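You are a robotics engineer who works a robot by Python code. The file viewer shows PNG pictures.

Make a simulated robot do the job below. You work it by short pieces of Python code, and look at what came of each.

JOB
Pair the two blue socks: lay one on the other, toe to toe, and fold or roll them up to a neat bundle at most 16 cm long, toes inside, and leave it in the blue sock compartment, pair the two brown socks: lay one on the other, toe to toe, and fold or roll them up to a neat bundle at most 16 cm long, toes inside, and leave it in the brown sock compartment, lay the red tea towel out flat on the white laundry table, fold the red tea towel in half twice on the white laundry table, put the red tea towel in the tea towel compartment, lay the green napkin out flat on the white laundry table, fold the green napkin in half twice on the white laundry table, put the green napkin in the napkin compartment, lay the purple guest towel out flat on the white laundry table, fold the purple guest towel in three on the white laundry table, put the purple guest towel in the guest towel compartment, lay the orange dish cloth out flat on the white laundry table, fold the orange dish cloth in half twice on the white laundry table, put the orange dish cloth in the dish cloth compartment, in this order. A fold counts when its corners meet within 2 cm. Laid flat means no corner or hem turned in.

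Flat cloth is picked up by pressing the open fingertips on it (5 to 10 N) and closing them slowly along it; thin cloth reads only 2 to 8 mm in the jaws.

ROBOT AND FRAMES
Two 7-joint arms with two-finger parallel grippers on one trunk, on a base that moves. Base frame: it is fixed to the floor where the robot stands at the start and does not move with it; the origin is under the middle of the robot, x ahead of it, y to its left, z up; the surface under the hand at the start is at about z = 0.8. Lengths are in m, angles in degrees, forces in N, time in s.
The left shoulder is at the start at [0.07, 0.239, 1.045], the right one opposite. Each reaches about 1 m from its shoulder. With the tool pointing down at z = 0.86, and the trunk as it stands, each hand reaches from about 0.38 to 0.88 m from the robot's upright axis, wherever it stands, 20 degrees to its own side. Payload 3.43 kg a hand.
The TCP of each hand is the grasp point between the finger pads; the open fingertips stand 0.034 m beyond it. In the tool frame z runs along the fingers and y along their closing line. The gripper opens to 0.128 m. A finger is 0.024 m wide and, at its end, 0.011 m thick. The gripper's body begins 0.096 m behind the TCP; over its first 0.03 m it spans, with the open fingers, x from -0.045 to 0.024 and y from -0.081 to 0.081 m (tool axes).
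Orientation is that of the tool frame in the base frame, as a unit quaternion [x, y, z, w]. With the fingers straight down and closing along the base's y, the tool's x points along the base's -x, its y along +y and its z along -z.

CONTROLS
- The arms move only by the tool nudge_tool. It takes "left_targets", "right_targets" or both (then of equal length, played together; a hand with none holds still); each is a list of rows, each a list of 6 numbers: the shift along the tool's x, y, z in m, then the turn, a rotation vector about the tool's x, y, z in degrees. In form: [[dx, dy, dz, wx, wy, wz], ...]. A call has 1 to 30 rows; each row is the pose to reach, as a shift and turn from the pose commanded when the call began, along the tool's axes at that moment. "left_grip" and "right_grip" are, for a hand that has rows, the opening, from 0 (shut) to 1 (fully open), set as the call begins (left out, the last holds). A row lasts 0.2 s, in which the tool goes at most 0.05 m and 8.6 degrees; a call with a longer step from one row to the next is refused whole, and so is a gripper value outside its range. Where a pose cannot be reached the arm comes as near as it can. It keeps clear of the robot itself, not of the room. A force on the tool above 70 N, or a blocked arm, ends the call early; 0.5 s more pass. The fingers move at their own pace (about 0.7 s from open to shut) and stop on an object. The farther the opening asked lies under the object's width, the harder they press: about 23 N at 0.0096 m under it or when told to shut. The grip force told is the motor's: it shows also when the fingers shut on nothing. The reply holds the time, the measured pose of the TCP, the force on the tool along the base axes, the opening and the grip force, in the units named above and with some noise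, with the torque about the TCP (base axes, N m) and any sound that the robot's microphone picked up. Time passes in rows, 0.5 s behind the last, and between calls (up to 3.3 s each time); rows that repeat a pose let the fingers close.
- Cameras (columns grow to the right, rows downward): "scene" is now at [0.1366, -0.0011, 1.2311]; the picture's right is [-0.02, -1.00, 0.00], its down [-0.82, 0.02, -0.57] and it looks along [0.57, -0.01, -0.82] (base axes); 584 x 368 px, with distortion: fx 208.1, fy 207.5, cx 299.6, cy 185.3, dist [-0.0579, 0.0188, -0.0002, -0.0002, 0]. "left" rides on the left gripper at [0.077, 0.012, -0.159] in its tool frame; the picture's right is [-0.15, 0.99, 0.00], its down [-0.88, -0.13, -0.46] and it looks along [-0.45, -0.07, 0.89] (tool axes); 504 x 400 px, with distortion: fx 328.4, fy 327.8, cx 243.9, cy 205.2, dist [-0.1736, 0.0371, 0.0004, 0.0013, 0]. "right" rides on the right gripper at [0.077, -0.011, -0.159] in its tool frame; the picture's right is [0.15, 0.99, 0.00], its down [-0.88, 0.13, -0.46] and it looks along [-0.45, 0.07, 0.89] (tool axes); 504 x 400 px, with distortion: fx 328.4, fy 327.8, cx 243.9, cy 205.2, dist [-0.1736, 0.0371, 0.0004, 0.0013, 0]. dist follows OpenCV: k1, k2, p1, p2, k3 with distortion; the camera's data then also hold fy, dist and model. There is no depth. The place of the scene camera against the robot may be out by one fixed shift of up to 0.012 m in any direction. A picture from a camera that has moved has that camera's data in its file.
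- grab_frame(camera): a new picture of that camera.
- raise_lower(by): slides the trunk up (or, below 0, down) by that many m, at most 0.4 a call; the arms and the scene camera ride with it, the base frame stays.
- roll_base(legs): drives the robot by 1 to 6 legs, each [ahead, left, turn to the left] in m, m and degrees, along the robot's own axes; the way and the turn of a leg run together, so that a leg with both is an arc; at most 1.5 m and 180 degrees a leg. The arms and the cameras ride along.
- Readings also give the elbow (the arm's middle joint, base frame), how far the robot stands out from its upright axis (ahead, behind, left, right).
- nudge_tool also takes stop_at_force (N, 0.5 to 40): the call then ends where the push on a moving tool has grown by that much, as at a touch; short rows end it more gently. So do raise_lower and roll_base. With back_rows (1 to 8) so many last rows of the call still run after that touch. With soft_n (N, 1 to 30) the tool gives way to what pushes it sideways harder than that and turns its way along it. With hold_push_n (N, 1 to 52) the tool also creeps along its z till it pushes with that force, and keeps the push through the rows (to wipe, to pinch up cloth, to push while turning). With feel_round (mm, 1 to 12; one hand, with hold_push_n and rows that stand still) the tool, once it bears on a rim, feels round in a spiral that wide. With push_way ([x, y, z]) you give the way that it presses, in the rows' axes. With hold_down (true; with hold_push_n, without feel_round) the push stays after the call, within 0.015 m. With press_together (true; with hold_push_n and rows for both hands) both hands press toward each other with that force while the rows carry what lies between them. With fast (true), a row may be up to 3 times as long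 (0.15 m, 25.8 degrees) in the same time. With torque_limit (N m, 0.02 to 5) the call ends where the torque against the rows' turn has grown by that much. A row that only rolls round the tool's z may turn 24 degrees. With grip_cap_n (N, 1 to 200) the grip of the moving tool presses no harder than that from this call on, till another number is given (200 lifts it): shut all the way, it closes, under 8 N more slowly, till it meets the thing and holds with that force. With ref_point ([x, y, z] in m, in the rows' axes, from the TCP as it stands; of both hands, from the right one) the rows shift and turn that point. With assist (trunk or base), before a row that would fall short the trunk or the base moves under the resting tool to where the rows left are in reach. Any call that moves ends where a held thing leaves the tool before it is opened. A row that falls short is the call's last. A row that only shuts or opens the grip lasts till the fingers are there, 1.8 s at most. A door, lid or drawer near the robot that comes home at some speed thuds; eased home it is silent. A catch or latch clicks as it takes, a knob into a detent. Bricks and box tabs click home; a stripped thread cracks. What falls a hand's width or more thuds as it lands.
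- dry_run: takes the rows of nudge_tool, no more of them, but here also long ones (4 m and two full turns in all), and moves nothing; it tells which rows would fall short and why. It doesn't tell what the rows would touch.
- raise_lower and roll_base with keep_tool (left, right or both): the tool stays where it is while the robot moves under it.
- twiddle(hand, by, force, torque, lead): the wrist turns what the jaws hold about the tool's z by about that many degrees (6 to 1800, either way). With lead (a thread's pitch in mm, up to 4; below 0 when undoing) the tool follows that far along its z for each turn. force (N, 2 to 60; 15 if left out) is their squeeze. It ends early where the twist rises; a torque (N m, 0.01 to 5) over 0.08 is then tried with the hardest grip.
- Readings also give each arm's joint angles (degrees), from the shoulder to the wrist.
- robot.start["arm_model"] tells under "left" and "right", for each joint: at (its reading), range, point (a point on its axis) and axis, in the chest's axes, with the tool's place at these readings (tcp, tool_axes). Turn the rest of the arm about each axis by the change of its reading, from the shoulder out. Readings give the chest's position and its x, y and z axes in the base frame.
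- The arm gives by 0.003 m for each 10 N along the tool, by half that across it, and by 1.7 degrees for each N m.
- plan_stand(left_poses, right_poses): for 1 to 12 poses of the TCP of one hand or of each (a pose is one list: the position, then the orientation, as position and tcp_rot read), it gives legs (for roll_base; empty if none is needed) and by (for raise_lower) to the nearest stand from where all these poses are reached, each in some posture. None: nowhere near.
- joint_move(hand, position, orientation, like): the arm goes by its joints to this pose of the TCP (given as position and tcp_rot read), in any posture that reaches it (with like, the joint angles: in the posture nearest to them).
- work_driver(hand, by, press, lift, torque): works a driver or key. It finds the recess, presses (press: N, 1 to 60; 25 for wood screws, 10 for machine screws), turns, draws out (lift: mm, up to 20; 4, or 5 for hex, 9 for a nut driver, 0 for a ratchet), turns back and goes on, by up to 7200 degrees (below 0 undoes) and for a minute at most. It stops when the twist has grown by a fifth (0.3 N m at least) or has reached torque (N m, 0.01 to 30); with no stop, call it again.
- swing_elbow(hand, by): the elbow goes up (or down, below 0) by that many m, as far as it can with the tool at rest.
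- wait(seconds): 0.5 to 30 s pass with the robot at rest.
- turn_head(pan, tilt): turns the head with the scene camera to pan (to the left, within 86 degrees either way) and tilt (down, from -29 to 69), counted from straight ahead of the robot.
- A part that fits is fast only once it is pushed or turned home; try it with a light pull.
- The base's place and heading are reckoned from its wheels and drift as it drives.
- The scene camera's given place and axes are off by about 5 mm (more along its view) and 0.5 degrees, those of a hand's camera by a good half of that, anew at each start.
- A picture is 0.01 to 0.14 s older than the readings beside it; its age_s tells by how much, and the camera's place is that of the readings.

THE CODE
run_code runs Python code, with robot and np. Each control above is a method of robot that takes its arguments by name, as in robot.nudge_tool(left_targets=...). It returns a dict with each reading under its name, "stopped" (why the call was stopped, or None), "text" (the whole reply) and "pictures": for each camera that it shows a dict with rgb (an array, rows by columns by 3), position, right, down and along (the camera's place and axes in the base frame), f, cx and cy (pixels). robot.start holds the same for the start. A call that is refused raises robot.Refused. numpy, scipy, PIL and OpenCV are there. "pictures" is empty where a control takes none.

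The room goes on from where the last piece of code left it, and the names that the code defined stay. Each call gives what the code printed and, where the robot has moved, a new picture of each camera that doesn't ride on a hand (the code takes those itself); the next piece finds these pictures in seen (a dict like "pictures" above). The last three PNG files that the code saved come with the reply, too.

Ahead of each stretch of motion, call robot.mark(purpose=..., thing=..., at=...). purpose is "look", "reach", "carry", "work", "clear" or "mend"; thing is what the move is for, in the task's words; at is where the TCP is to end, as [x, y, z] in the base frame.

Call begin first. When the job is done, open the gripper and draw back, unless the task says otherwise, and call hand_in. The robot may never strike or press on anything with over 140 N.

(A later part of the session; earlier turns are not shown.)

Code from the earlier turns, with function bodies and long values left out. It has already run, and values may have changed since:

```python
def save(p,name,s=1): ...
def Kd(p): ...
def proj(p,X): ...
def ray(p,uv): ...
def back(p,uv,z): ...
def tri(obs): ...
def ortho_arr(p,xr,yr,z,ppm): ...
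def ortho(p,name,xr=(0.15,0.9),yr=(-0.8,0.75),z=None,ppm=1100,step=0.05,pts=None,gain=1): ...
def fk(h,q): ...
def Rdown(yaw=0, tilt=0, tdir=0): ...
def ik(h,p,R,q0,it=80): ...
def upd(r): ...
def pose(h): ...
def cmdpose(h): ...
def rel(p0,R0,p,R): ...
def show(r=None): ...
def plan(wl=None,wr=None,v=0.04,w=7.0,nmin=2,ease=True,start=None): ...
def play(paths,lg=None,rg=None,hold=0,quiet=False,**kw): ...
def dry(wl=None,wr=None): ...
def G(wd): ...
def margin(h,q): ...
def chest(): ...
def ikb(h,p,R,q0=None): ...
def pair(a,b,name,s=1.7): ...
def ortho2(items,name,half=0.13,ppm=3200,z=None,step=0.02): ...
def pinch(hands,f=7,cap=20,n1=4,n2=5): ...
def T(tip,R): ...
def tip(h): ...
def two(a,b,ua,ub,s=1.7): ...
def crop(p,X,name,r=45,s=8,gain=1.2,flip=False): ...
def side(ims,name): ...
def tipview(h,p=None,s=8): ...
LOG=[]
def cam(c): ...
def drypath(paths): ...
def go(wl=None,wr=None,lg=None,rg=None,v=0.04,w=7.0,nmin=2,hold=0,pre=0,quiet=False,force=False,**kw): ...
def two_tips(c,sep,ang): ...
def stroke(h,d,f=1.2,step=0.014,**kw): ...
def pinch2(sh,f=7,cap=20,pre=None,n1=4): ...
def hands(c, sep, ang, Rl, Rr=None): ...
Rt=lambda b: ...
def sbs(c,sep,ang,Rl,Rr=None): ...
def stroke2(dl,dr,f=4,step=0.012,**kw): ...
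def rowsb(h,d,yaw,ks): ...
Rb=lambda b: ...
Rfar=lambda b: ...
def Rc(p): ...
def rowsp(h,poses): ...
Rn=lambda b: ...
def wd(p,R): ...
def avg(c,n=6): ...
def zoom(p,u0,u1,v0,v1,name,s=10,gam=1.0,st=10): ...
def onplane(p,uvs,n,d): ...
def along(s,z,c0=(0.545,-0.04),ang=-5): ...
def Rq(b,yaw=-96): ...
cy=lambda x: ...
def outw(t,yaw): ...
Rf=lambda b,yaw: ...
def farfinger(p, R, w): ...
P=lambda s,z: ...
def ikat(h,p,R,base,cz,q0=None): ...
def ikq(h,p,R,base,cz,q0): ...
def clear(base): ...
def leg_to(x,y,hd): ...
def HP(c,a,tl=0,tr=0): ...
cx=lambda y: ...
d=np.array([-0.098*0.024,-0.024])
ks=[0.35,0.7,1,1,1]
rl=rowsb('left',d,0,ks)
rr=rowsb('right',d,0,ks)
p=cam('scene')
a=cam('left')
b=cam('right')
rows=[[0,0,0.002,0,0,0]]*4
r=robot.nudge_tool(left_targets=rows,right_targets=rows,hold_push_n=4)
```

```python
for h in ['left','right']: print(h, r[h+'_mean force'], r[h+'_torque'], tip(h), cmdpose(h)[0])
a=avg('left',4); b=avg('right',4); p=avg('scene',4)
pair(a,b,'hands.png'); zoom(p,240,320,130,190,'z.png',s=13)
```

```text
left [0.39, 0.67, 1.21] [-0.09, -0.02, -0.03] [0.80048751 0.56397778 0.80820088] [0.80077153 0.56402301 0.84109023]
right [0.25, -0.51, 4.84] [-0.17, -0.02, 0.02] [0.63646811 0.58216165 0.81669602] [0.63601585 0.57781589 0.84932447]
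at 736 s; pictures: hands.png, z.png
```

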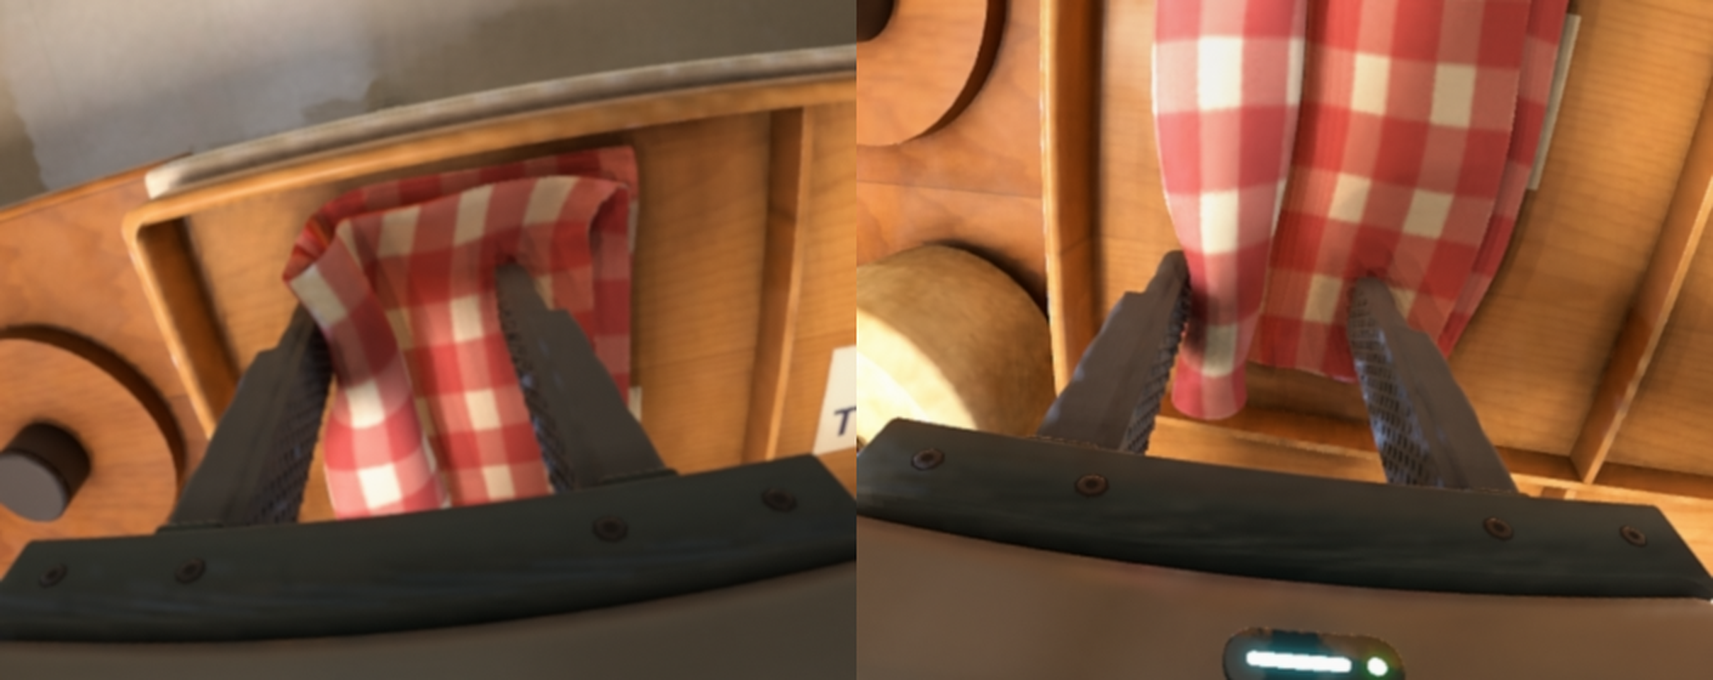

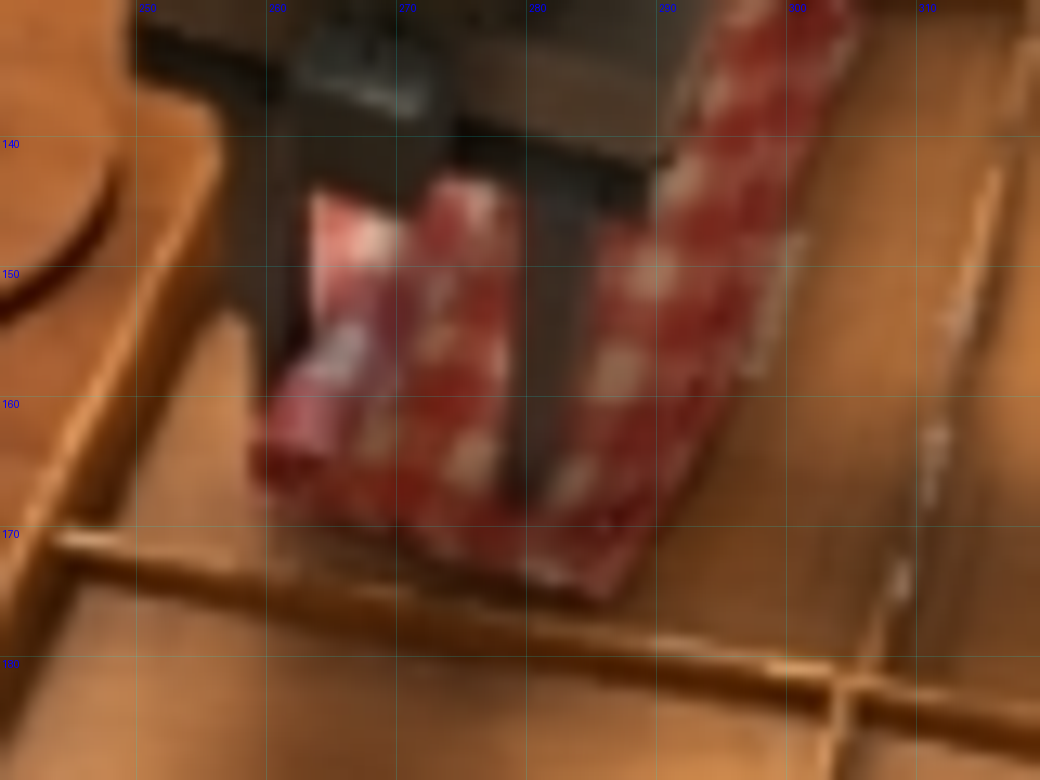

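```python
for w in (0.083,0.106):
    rl=[[0,0.0115,0,0,0,0]]*2; rr=[[0,0.0115,-0.003,0,0,0]]*2
    r=robot.nudge_tool(left_targets=rl,right_targets=rr,left_grip=G(w),right_grip=G(w),hold_push_n=4); upd(r); show(r)
a=avg('left',3); b=avg('right',3); p=avg('scene',3)
pair(a,b,'hands.png'); zoom(p,240,320,130,190,'z.png',s=13)
```

```text
t 736.5 stopped: None | chest [0.0277, 0.39, 1.2076] base [0.0219, 0.3873, 8.5]
  left [0.8, 0.5536, 0.8432] q [0.998, -0.067, 0.001, 0.004] F [0.0, 0.5, 3.0] w 0.0825 gf 0.0 J [78.6, -0.1, -83.5, 33.0, 78.6, -83.5, -163.0]
  right [0.634, 0.567, 0.8515] q [0.995, -0.068, 0.0, -0.068] F [0.0, 1.7, 6.5] w 0.0823 gf 0.0 J [97.1, 1.0, -121.3, 79.0, -74.8, 53.4, 87.9]
  >> left joints allow a turn about the tool's z of: [0.0, -330.0] / right joints allow a turn about the tool's z of: [100.0, -260.0]
t 737.4 stopped: None | chest [0.0275, 0.3904, 1.2076] base [0.0219, 0.3873, 8.5]
  left [0.7985, 0.5423, 0.8428] q [0.998, -0.067, 0.0, 0.003] F [0.8, 0.7, 3.7] w 0.1054 gf 0.1 J [78.5, -1.1, -83.4, 32.7, 78.3, -83.7, -162.3]
  right [0.6319, 0.5556, 0.8529] q [0.996, -0.068, 0.001, -0.064] F [0.1, 2.1, 6.0] w 0.1055 gf 0.0 J [97.7, 2.2, -121.8, 81.0, -75.4, 53.1, 88.7]
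  >> left joints allow a turn about the tool's z of: [0.0, -330.0] / right joints allow a turn about the tool's z of: [100.0, -260.0]
at 737 s; pictures: scene, hands.png, z.png
```

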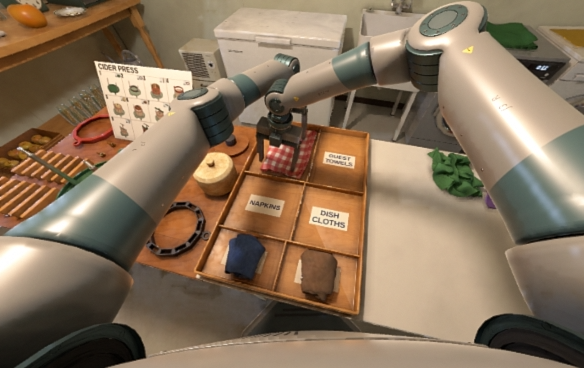

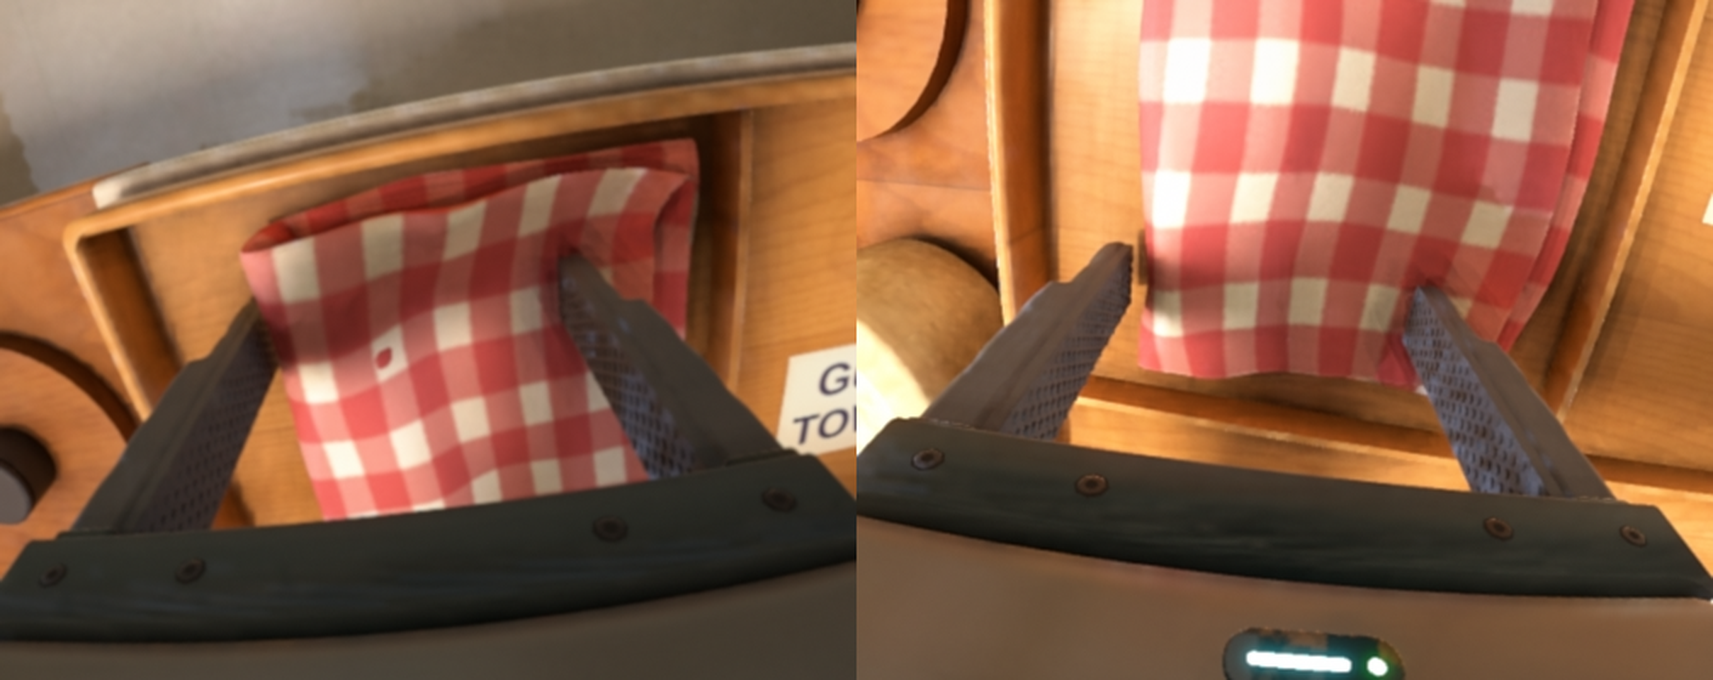

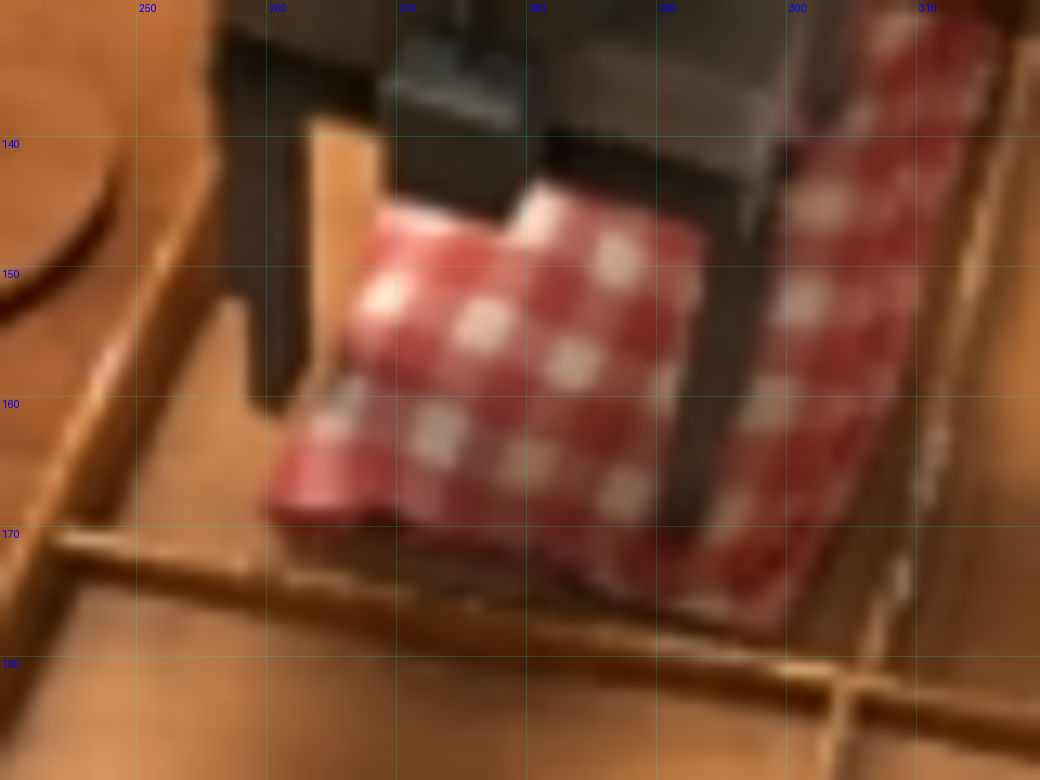

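```python
robot.mark(purpose='clear',thing='red tea towel',at=[0.70,0.5,0.93])
pl,Rl=cmdpose('left'); pr,Rr=cmdpose('right')
wl=[(pl+[0,0,0.035],Rl),(pl+[-0.015,-0.02,0.10],Rl)]
wr=[(pr+[0,0,0.035],Rr),(pr+[-0.075,-0.075,0.075],Rr)]
r=go(wl,wr,v=0.03)
a=avg('left',4); b=avg('right',4); p=avg('scene',4)
pair(a,b,'hands.png'); zoom(p,240,330,115,190,'z.png',s=11)
```

```text
t 739.9 stopped: None | chest [0.0292, 0.3898, 1.2071] base [0.0219, 0.3873, 8.5]
  left [0.7815, 0.5206, 0.9407] q [0.998, -0.068, -0.002, 0.001] F [-0.9, 1.2, 0.4] w 0.1058 gf 0.1 J [84.3, 2.5, -80.0, 46.3, 79.0, -92.9, -153.1]
  right [0.557, 0.4793, 0.9233] q [0.995, -0.067, 0.001, -0.069] F [-0.2, 0.3, 0.4] w 0.1061 gf 0.0 J [109.1, 13.1, -122.3, 107.6, -80.4, 50.9, 103.1]
  >> left joints allow a turn about the tool's z of: [10.0, -330.0] / right joints allow a turn about the tool's z of: [90.0, -270.0]
at 740 s; pictures: scene, hands.png, z.png
```

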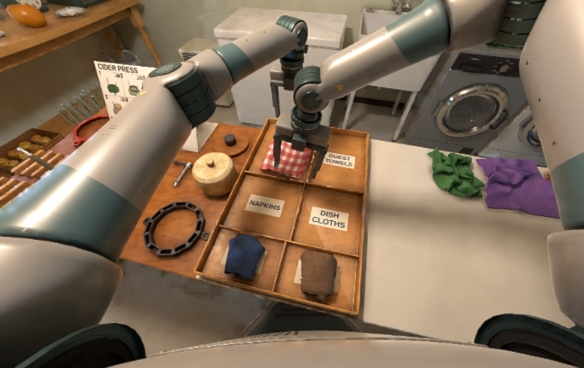

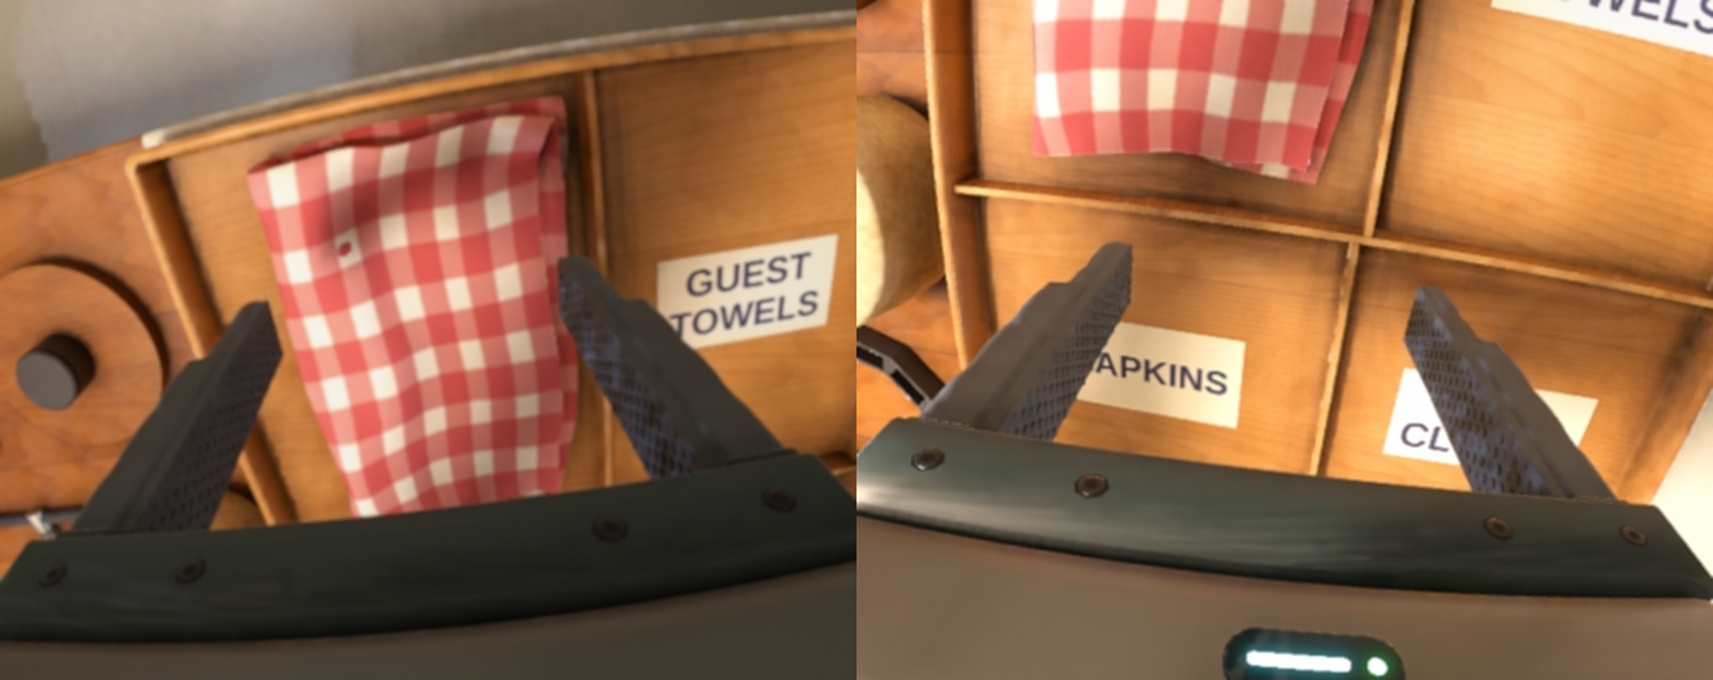

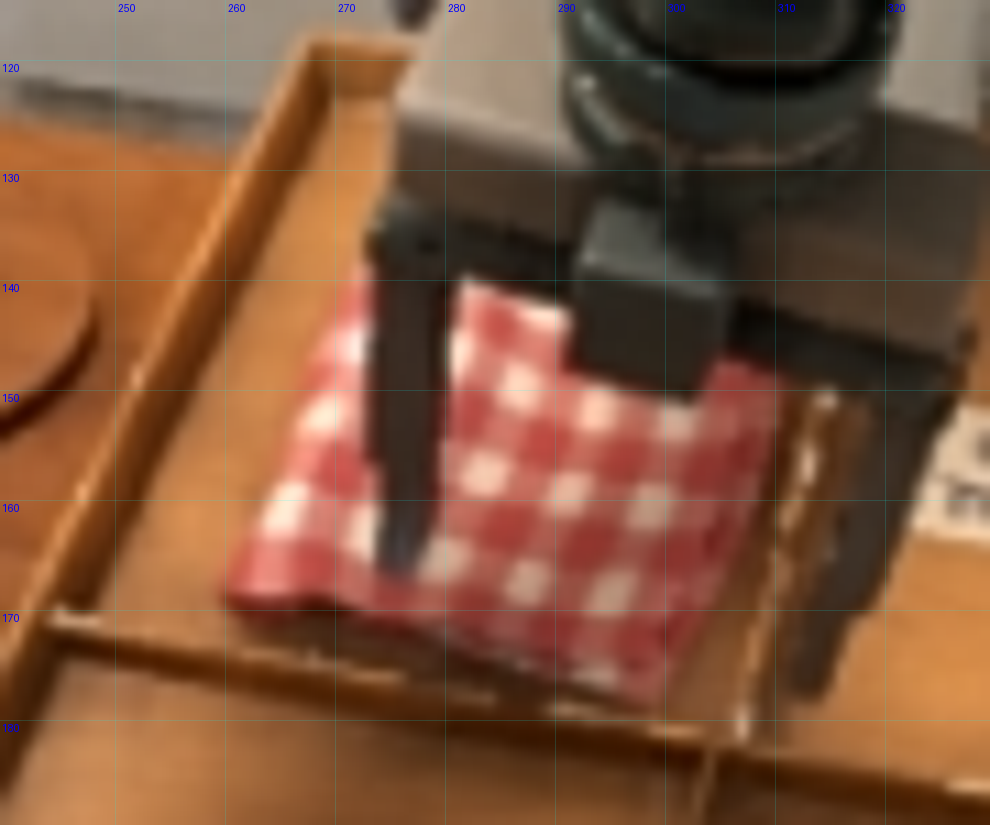

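```python
ortho(a,'oa.png',xr=(0.58,0.88),yr=(0.40,0.66),z=0.812,ppm=3400,step=0.02)
zoom(b,180,320,30,130,'z.png',s=8,gam=0.9)
zoom(a,260,360,40,140,'z2.png',s=9,gam=0.8)
```

```text
at 740 s; pictures: oa.png, z.png, z2.png
```

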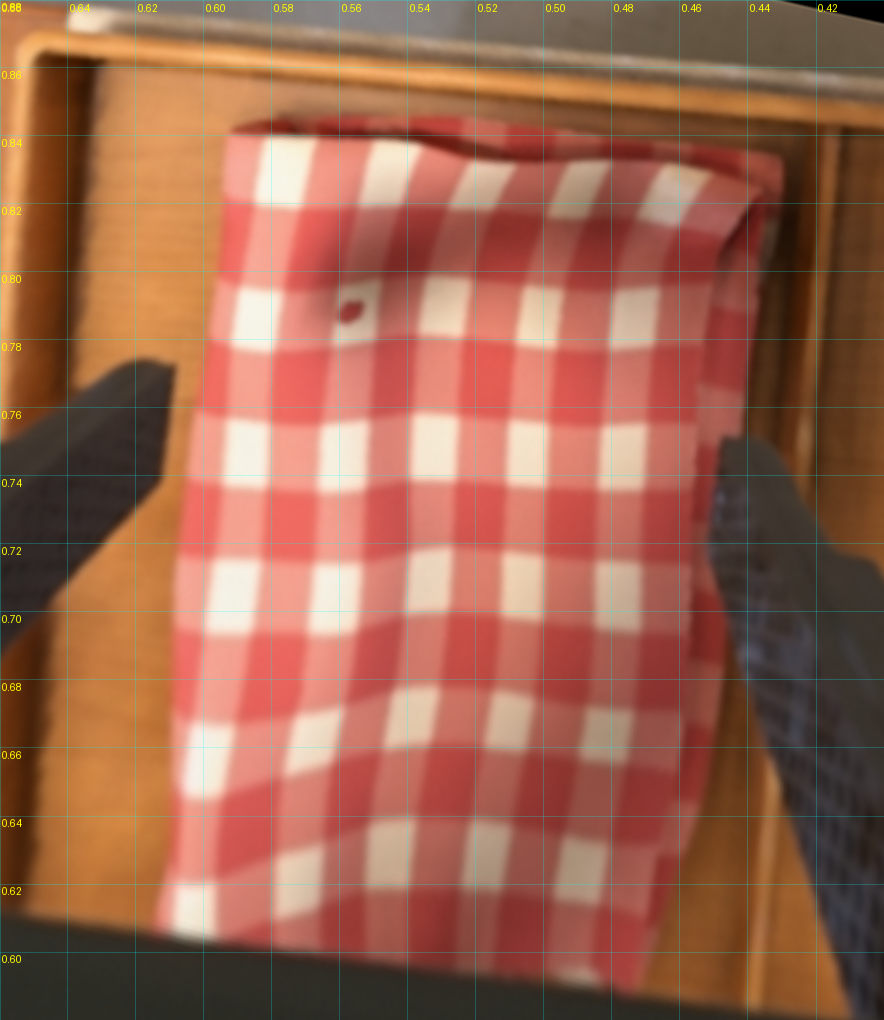

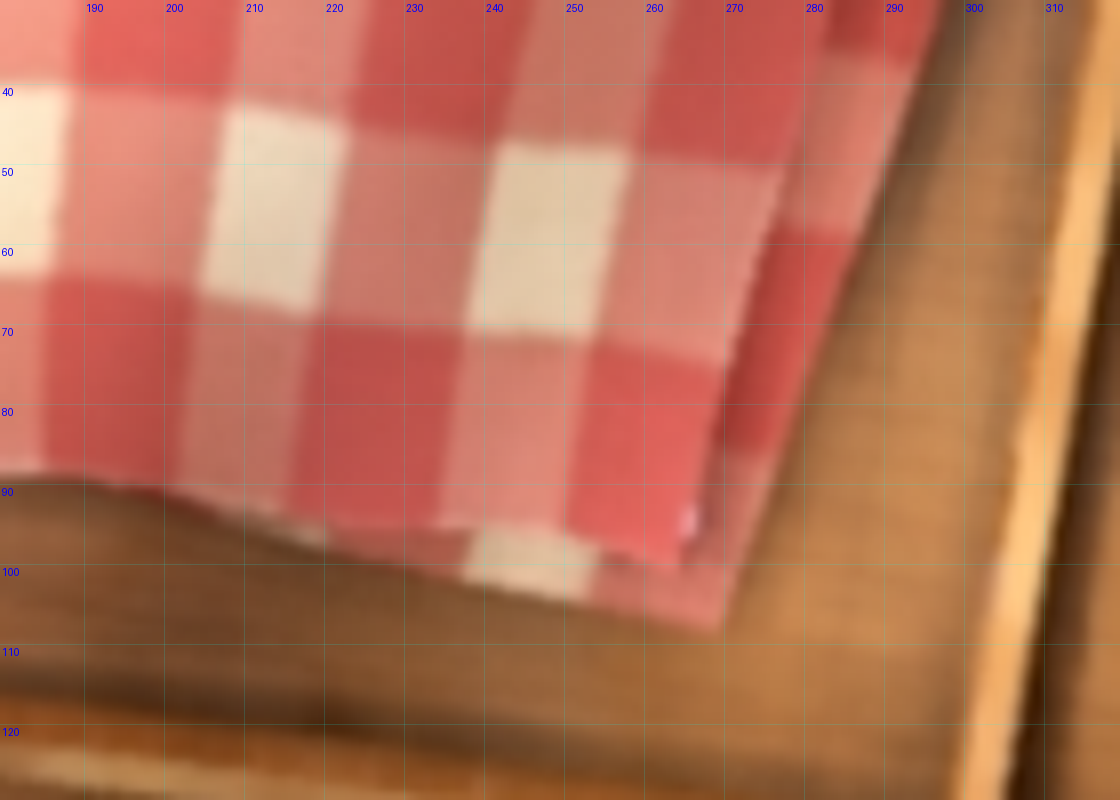

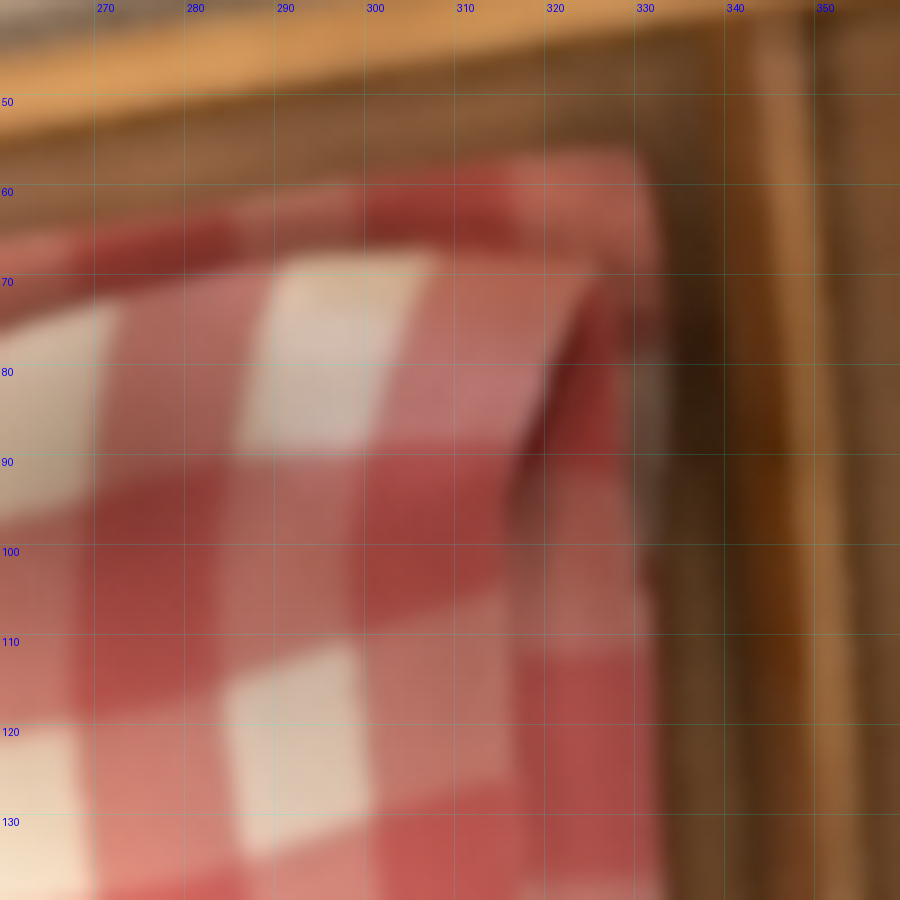

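```python
print(type(LOG),len(LOG))
for e in LOG[-60:]:
    try:
        print([ (k if not isinstance(v,(int,float,str)) else (k,v)) for k,v in e.items()] if isinstance(e,dict) else [x if isinstance(x,(int,float,str)) else (np.round(x['position'],3).tolist() if isinstance(x,dict) else type(x)) for x in e])
    except Exception as ex: print(ex)
```

```text
<class 'list'> 524
['left', 725.9, [0.571, 0.626, 1.179]]
['right', 725.9, [0.565, 0.456, 1.178]]
['scene', 730.6, [0.16, 0.407, 1.392]]
['left', 730.6, [0.875, 0.472, 1.138]]
['right', 730.6, [0.707, 0.48, 1.138]]
['left', 730.6, [0.875, 0.472, 1.138]]
['left', 730.6, [0.875, 0.472, 1.138]]
['left', 730.6, [0.875, 0.472, 1.138]]
['left', 730.6, [0.875, 0.472, 1.138]]
['right', 730.6, [0.707, 0.48, 1.138]]
['right', 730.6, [0.707, 0.48, 1.138]]
['right', 730.6, [0.707, 0.48, 1.138]]
['right', 730.6, [0.707, 0.48, 1.138]]
['scene', 733.3, [0.159, 0.408, 1.393]]
['left', 733.3, [0.881, 0.566, 1.013]]
['right', 733.3, [0.714, 0.581, 1.015]]
['left', 733.3, [0.881, 0.566, 1.013]]
['left', 733.3, [0.881, 0.566, 1.013]]
['left', 733.3, [0.881, 0.566, 1.013]]
['left', 733.3, [0.881, 0.566, 1.013]]
['right', 733.3, [0.714, 0.581, 1.015]]
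['right', 733.3, [0.714, 0.581, 1.015]]
['right', 733.3, [0.714, 0.581, 1.015]]
['right', 733.3, [0.714, 0.581, 1.015]]
['scene', 734.6, [0.16, 0.408, 1.393]]
['left', 734.6, [0.879, 0.544, 1.008]]
['right', 734.6, [0.712, 0.555, 1.011]]
['left', 735.6, [0.879, 0.544, 1.001]]
['left', 735.6, [0.879, 0.544, 1.001]]
['left', 735.6, [0.879, 0.544, 1.001]]
['left', 735.6, [0.879, 0.544, 1.001]]
['right', 735.6, [0.713, 0.557, 1.008]]
['right', 735.6, [0.713, 0.557, 1.008]]
['right', 735.6, [0.713, 0.557, 1.008]]
['right', 735.6, [0.713, 0.557, 1.008]]
['scene', 735.6, [0.159, 0.408, 1.393]]
['scene', 735.6, [0.159, 0.408, 1.393]]
['scene', 735.6, [0.159, 0.408, 1.393]]
['scene', 735.6, [0.159, 0.408, 1.393]]
['left', 737.4, [0.874, 0.521, 1.002]]
['left', 737.4, [0.874, 0.521, 1.002]]
['left', 737.4, [0.874, 0.521, 1.002]]
['right', 737.4, [0.708, 0.537, 1.012]]
['right', 737.4, [0.708, 0.537, 1.012]]
['right', 737.4, [0.708, 0.537, 1.012]]
['scene', 737.4, [0.158, 0.408, 1.393]]
['scene', 737.4, [0.158, 0.408, 1.393]]
['scene', 737.4, [0.158, 0.408, 1.393]]
['left', 739.9, [0.859, 0.499, 1.101]]
['left', 739.9, [0.859, 0.499, 1.101]]
['left', 739.9, [0.859, 0.499, 1.101]]
['left', 739.9, [0.859, 0.499, 1.101]]
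['right', 739.9, [0.633, 0.457, 1.083]]
['right', 739.9, [0.633, 0.457, 1.083]]
['right', 739.9, [0.633, 0.457, 1.083]]
['right', 739.9, [0.633, 0.457, 1.083]]
['scene', 739.9, [0.16, 0.408, 1.393]]
['scene', 739.9, [0.16, 0.408, 1.393]]
['scene', 739.9, [0.16, 0.408, 1.393]]
['scene', 739.9, [0.16, 0.408, 1.393]]
at 740 s; pictures: none, as the robot has not moved
```

```python
seen_=set()
for i,e in enumerate(LOG):
    if e[1]>690 and (e[0],e[1]) not in seen_:
        seen_.add((e[0],e[1])); print(i,e[0],e[1],np.round(e[2]['position'],3))
```

```text
407 right 691.2 [ 0.487 -0.084  1.   ]
410 right 692.6 [ 0.488 -0.086  0.998]
413 right 693.6 [ 0.486 -0.086  0.998]
416 right 694.8 [ 0.486 -0.085  1.048]
420 right 697.7 [ 0.464 -0.385  1.003]
426 right 701.7 [ 0.508 -0.088  0.998]
429 right 703.5 [ 0.508 -0.089  0.998]
432 right 704.4 [ 0.509 -0.088  0.999]
435 right 705.9 [ 0.507 -0.089  1.047]
439 right 709.0 [ 0.462 -0.382  1.006]
445 scene 709.0 [ 0.047 -0.053  1.543]
451 left 709.0 [0.51  0.165 1.085]
452 left 712.1 [0.409 0.105 1.025]
453 right 712.1 [ 0.374 -0.063  1.025]
454 left 716.6 [0.407 0.106 0.997]
455 right 716.6 [ 0.373 -0.065  0.999]
456 scene 718.9 [ 0.048 -0.051  1.542]
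457 left 718.9 [0.487 0.102 1.178]
458 right 718.9 [ 0.456 -0.064  1.179]
459 scene 725.9 [0.159 0.408 1.392]
464 left 725.9 [0.571 0.626 1.179]
465 right 725.9 [0.565 0.456 1.178]
466 scene 730.6 [0.16  0.407 1.392]
467 left 730.6 [0.875 0.472 1.138]
468 right 730.6 [0.707 0.48  1.138]
477 scene 733.3 [0.159 0.408 1.393]
478 left 733.3 [0.881 0.566 1.013]
479 right 733.3 [0.714 0.581 1.015]
488 scene 734.6 [0.16  0.408 1.393]
489 left 734.6 [0.879 0.544 1.008]
490 right 734.6 [0.712 0.555 1.011]
491 left 735.6 [0.879 0.544 1.001]
495 right 735.6 [0.713 0.557 1.008]
499 scene 735.6 [0.159 0.408 1.393]
503 left 737.4 [0.874 0.521 1.002]
506 right 737.4 [0.708 0.537 1.012]
509 scene 737.4 [0.158 0.408 1.393]
512 left 739.9 [0.859 0.499 1.101]
516 right 739.9 [0.633 0.457 1.083]
520 scene 739.9 [0.16  0.408 1.393]
at 740 s; pictures: none, as the robot has not moved
```

```python
pair(LOG[435][2],LOG[451][2],'o1.png'); pair(LOG[439][2],LOG[458][2],'o2.png'); zoom(LOG[459][2],240,360,115,195,'z.png',s=9)
```

```text
at 740 s; pictures: o1.png, o2.png, z.png
```

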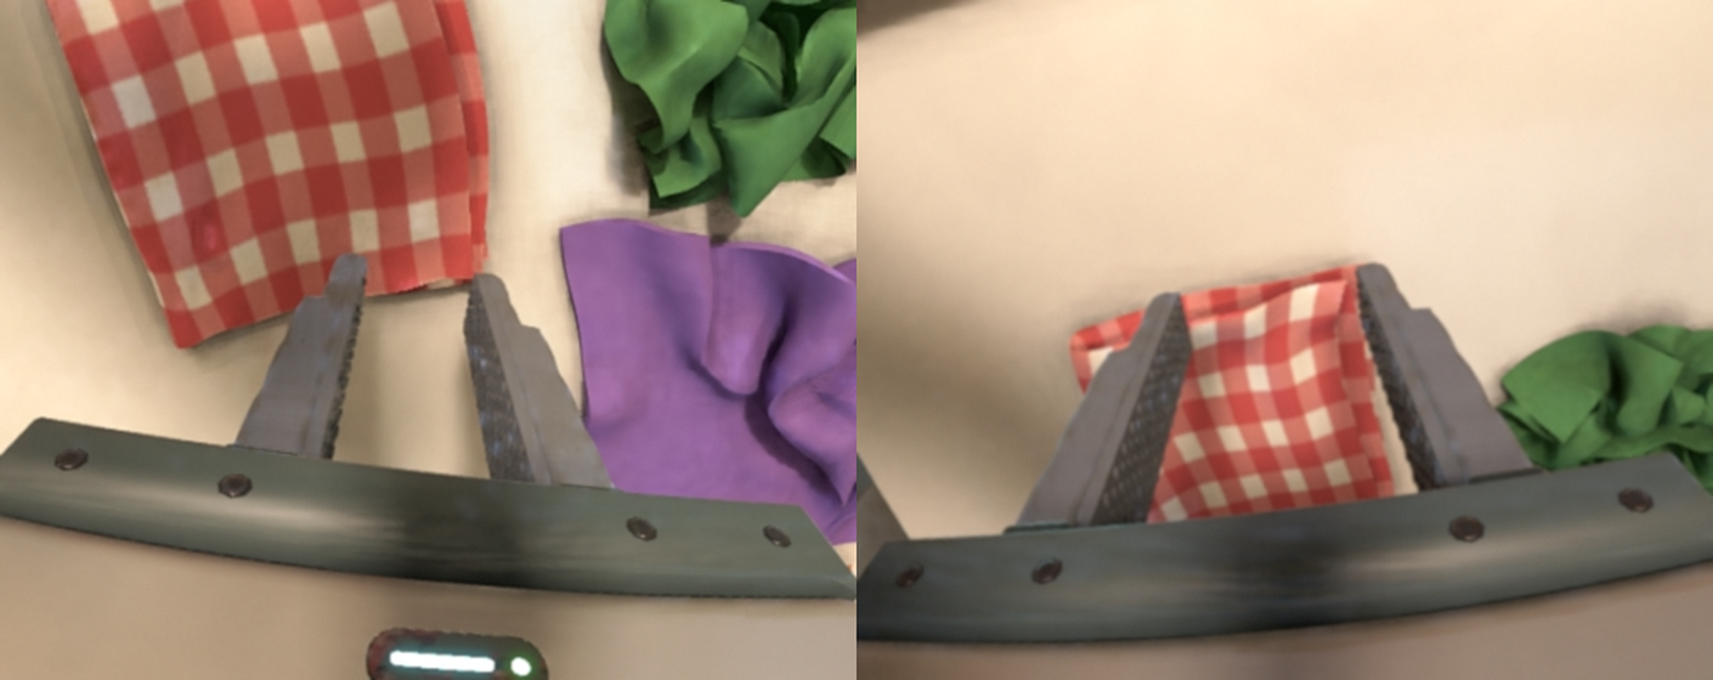

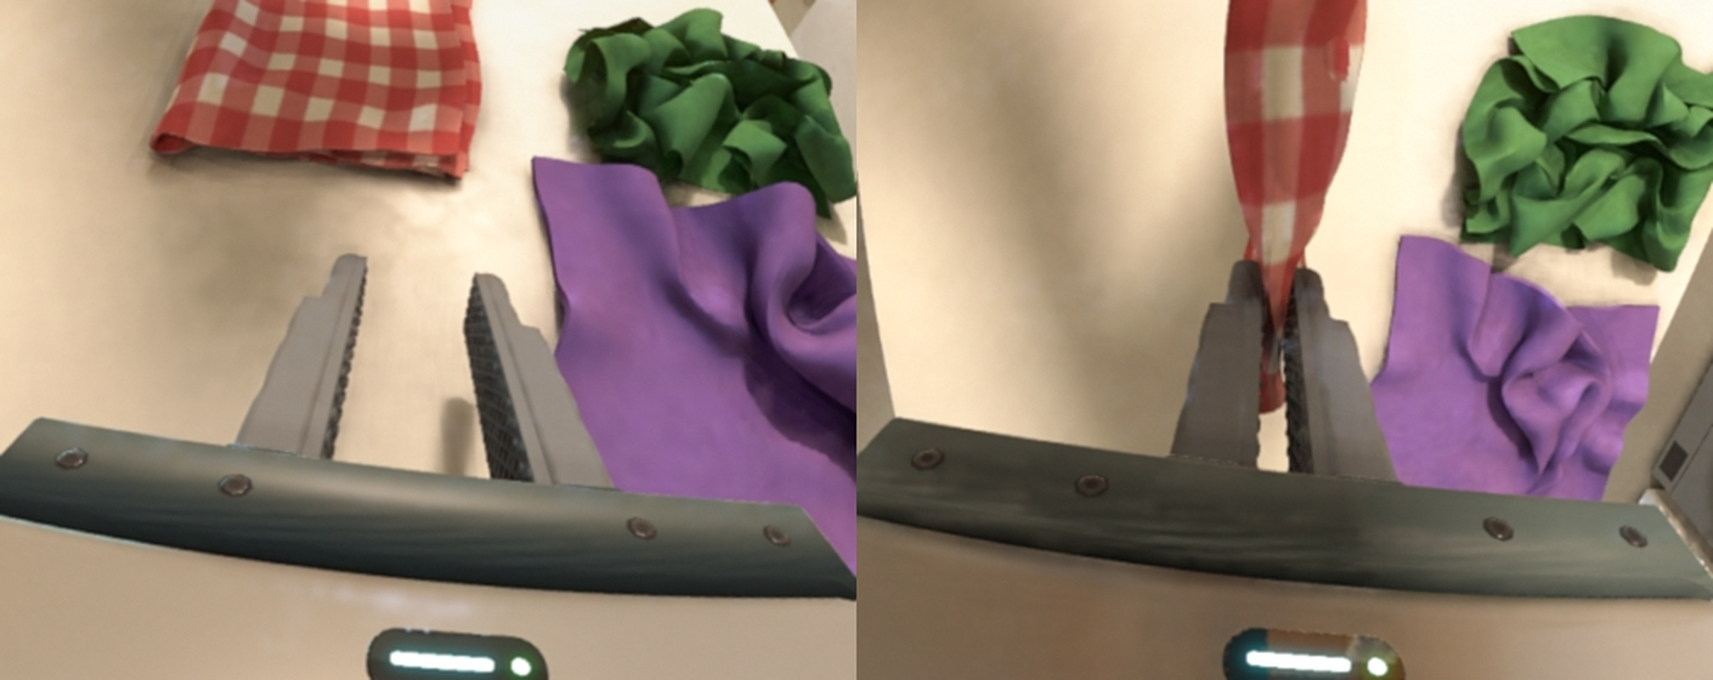

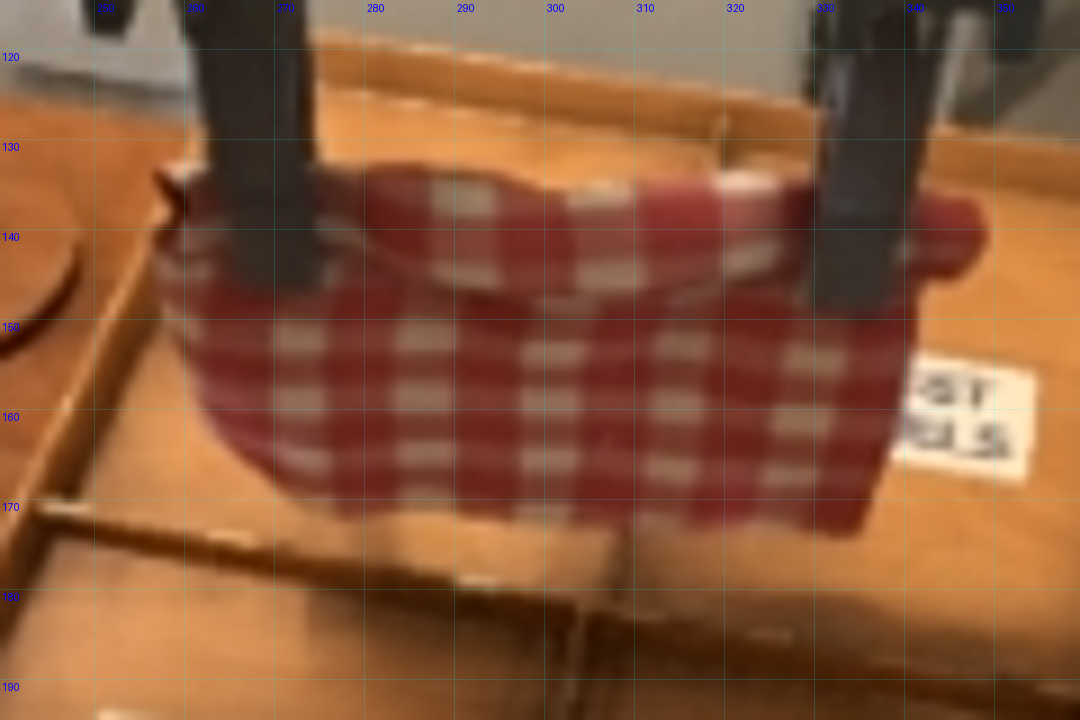

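```python
pl,Rl=cmdpose('left'); pr,Rr=cmdpose('right')
opts={}
for tilt,tp in [(50,(0.485,0.367,0.835)),(45,(0.49,0.372,0.835)),(55,(0.49,0.372,0.835))]:
    R1=Rdown(-135,tilt,45)
    wr=[T((0.52,0.42,0.895),Rdown(-160,tilt*0.55,50)),T(tp,R1)]
    wl=[T((0.66,0.57,0.95),Rdown(-150)),T((0.52,0.62,0.97),Rdown(-100))]
    pa=plan(wl,wr,v=0.04,w=7.5)
    print(tilt,len(pa['right'])); 
    try: print(drypath(pa))
    except Exception as e: print('ex',e)
    P,R=T(tp,R1); c=P+R@np.array([0.077,-0.011,-0.159]); d=np.array([0.59,0.472,0.81])-c
    print(np.round(c,3),np.round(np.linalg.norm(d),3),np.degrees(np.arctan2(-d[2],np.hypot(d[0],d[1]))), np.degrees(np.arccos(d@(R@np.array([-0.45,0.07,0.89]))/np.linalg.norm(d))))
    opts[tilt]=(wl,wr)
```

```text
50 13
DRY(13 rows): right hand would fall short: row 9, 10, 11, 12, 13 (row 9: joint 4 at its end (1 is at the shoulder); short by 0.016 m and 5.0 degrees; the last pose is in reach with the trunk moved by 0.05 m; with assist the robot looks for a place from which the rows are in reach)
False
[0.408 0.305 1.018] 0.323 40.09659390176233 26.76723391666871
45 13
DRY(13 rows): right hand would fall short: row 9, 10, 11, 12, 13 (row 9: joint 4 at its end (1 is at the shoulder); short by 0.003 m and 1.0 degrees; the last pose is in reach with the trunk moved by 0.05 m; with assist the robot looks for a place from which the rows are in reach)
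False
[0.424 0.322 1.026] 0.311 43.983890612830336 27.860781057679514
55 13
DRY(13 rows): right hand would fall short: row 8, 9, 10, 11, 12, 13 (row 8: joint 4 at its end (1 is at the shoulder); short by 0.008 m and 3.0 degrees; the last pose is in reach with the trunk moved by 0.05 m; with assist the robot looks for a place from which the rows are in reach)
False
[0.402 0.299 1.009] 0.324 37.87266660317296 24.01095138903444
at 740 s; pictures: scene
```

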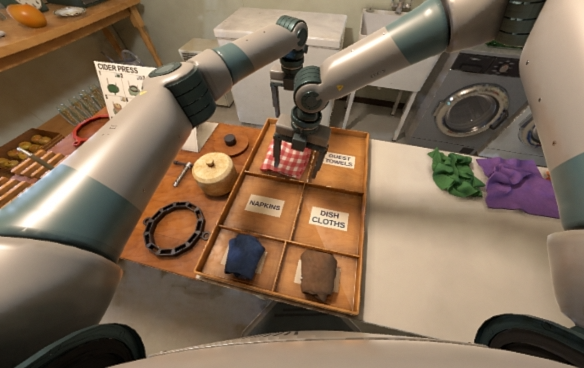

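```python
robot.mark(purpose='clear',thing='red tea towel',at=[0.56,0.48,0.93])
r=robot.raise_lower(by=0.148,keep_tool='right'); upd(r); show(r)
R1=Rdown(-135,55,45)
wr=[T((0.52,0.42,0.89),Rdown(-160,30,50)),T((0.49,0.372,0.835),R1)]
wl=[T((0.66,0.58,1.03),Rdown(-150)),T((0.55,0.62,1.0),Rdown(-100))]
robot.mark(purpose='look',thing='red tea towel corners',at=list(wr[-1][0]))
r=go(wl,wr,v=0.04,w=7.5)
b=avg('right',6)
uv=proj(b,np.array([0.59,0.472,0.81])); print(uv)
u,v=np.ravel(uv)[:2]
zoom(b,int(u-60),int(u+60),max(0,int(v-45)),int(v+35),'z.png',s=10,gam=0.8); save(b,'b.png',2)
```

```text
t 742.7 stopped: None | chest [0.0296, 0.3904, 1.354] base [0.0219, 0.3873, 8.5]
  left [0.7835, 0.5209, 1.0881] q [0.998, -0.068, -0.001, 0.001] F [-0.5, 0.1, -0.8] w 0.1058 gf 0.0 J [85.0, 2.6, -81.7, 46.4, 80.7, -92.2, -152.8]
  right [0.5573, 0.4798, 0.9231] q [0.995, -0.067, 0.001, -0.068] F [-0.3, -0.1, -0.6] w 0.1061 gf 0.0 J [96.2, 8.3, -131.0, 100.5, -93.9, 41.8, 108.4]
t 748.9 stopped: None | chest [0.0267, 0.3902, 1.354] base [0.0219, 0.3873, 8.5]
  left [0.5496, 0.6207, 1.0366] q [0.767, 0.642, -0.003, 0.001] F [-0.1, 0.0, -0.1] w 0.1058 gf 0.2 J [70.7, 35.5, -76.5, 110.4, 76.0, -96.9, -36.3]
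  right [0.4703, 0.351, 0.8551] q [0.82, 0.339, 0.426, -0.176] F [-0.4, 0.6, 0.4] w 0.1061 gf 0.1 J [-17.2, 19.1, -20.3, 125.2, -159.1, 47.6, -11.7]
  >> left joints allow a turn about the tool's z of: [130.0, -210.0] / right joints allow a turn about the tool's z of: [80.0, -170.0]
[[251.14627391  61.01761492]]
at 749 s; pictures: scene, z.png, b.png
```

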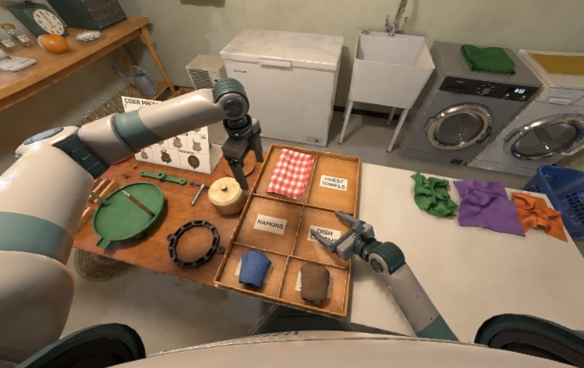

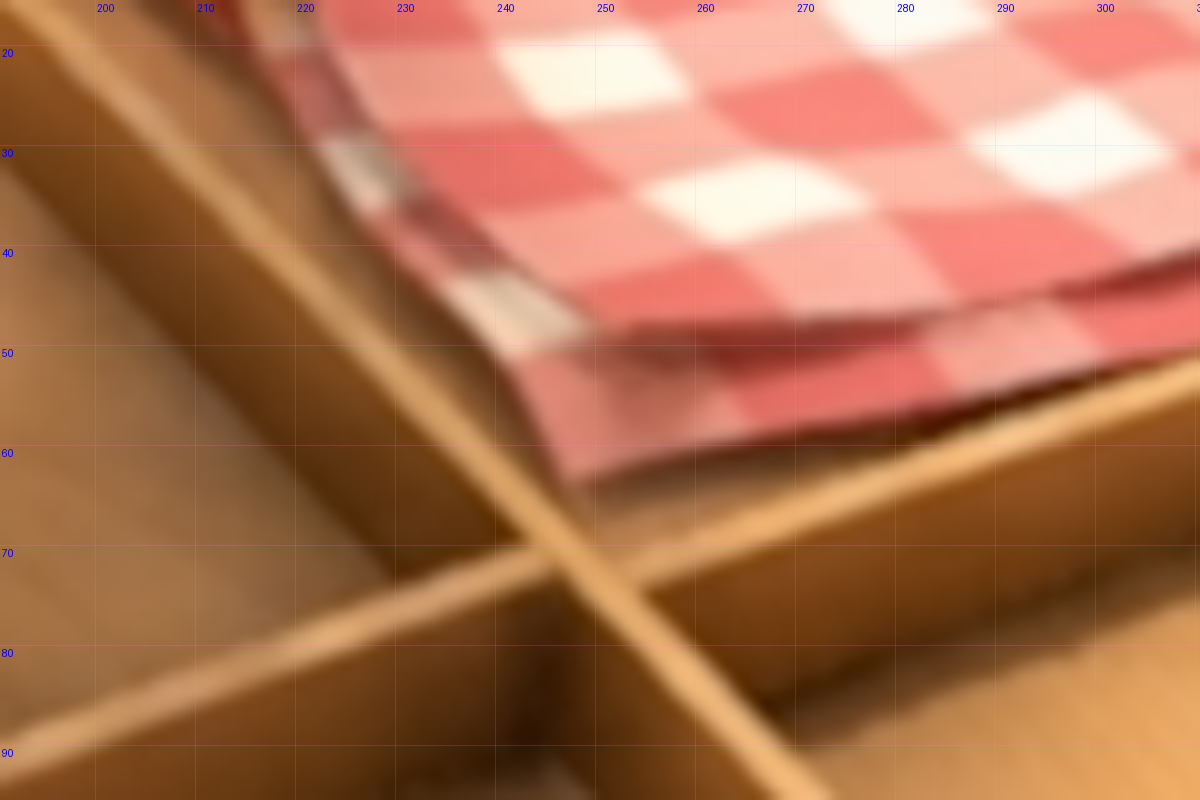

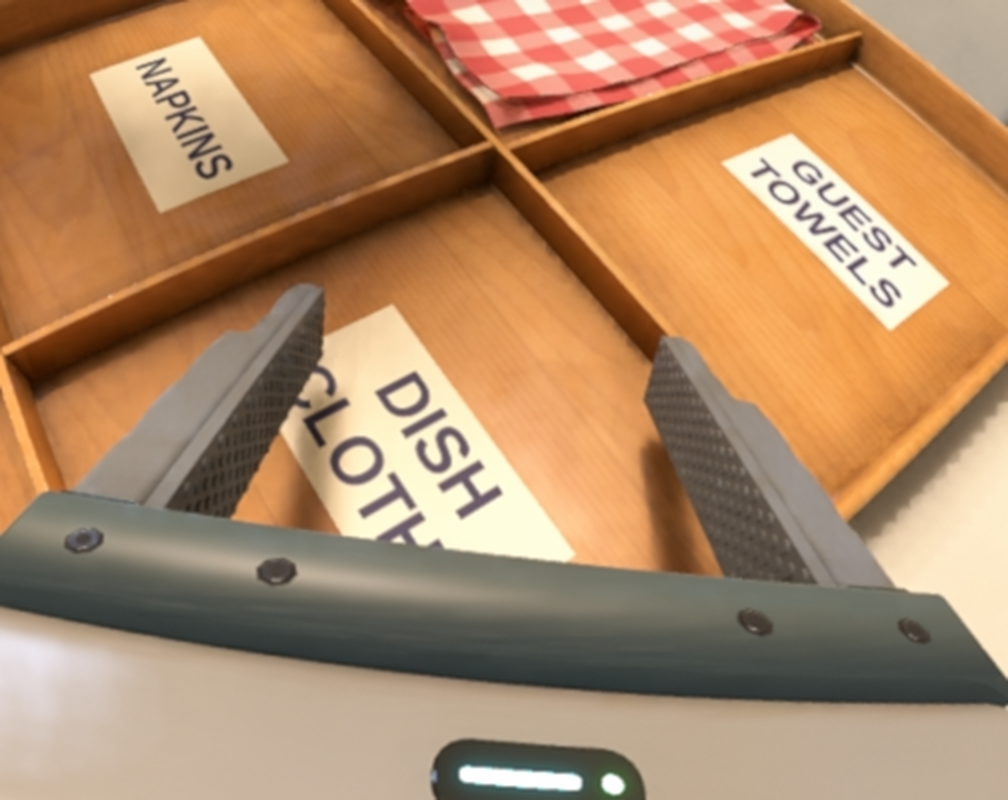

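```python
b0=LOG[516][2]
print(tri([(b,(247.5,64)),(b0,(269.5,108.5))]))
print(tri([(b,(251,48.5)),(b0,(264,101))]))
# floor height from the guest-towel label / napkin label corners
save(b0,'b0.png',2)
zoom(LOG[439][2],170,300,50,125,'z2.png',s=9,gam=0.8)
zoom(b,300,430,0,70,'z.png',s=9,gam=0.7)
```

```text
(array([0.58389191, 0.47161491, 0.80986408]), [0.001, 0.001])
(array([0.59117779, 0.47619534, 0.82121914]), [0.0002, 0.0002])
at 749 s; pictures: b0.png, z2.png, z.png
```

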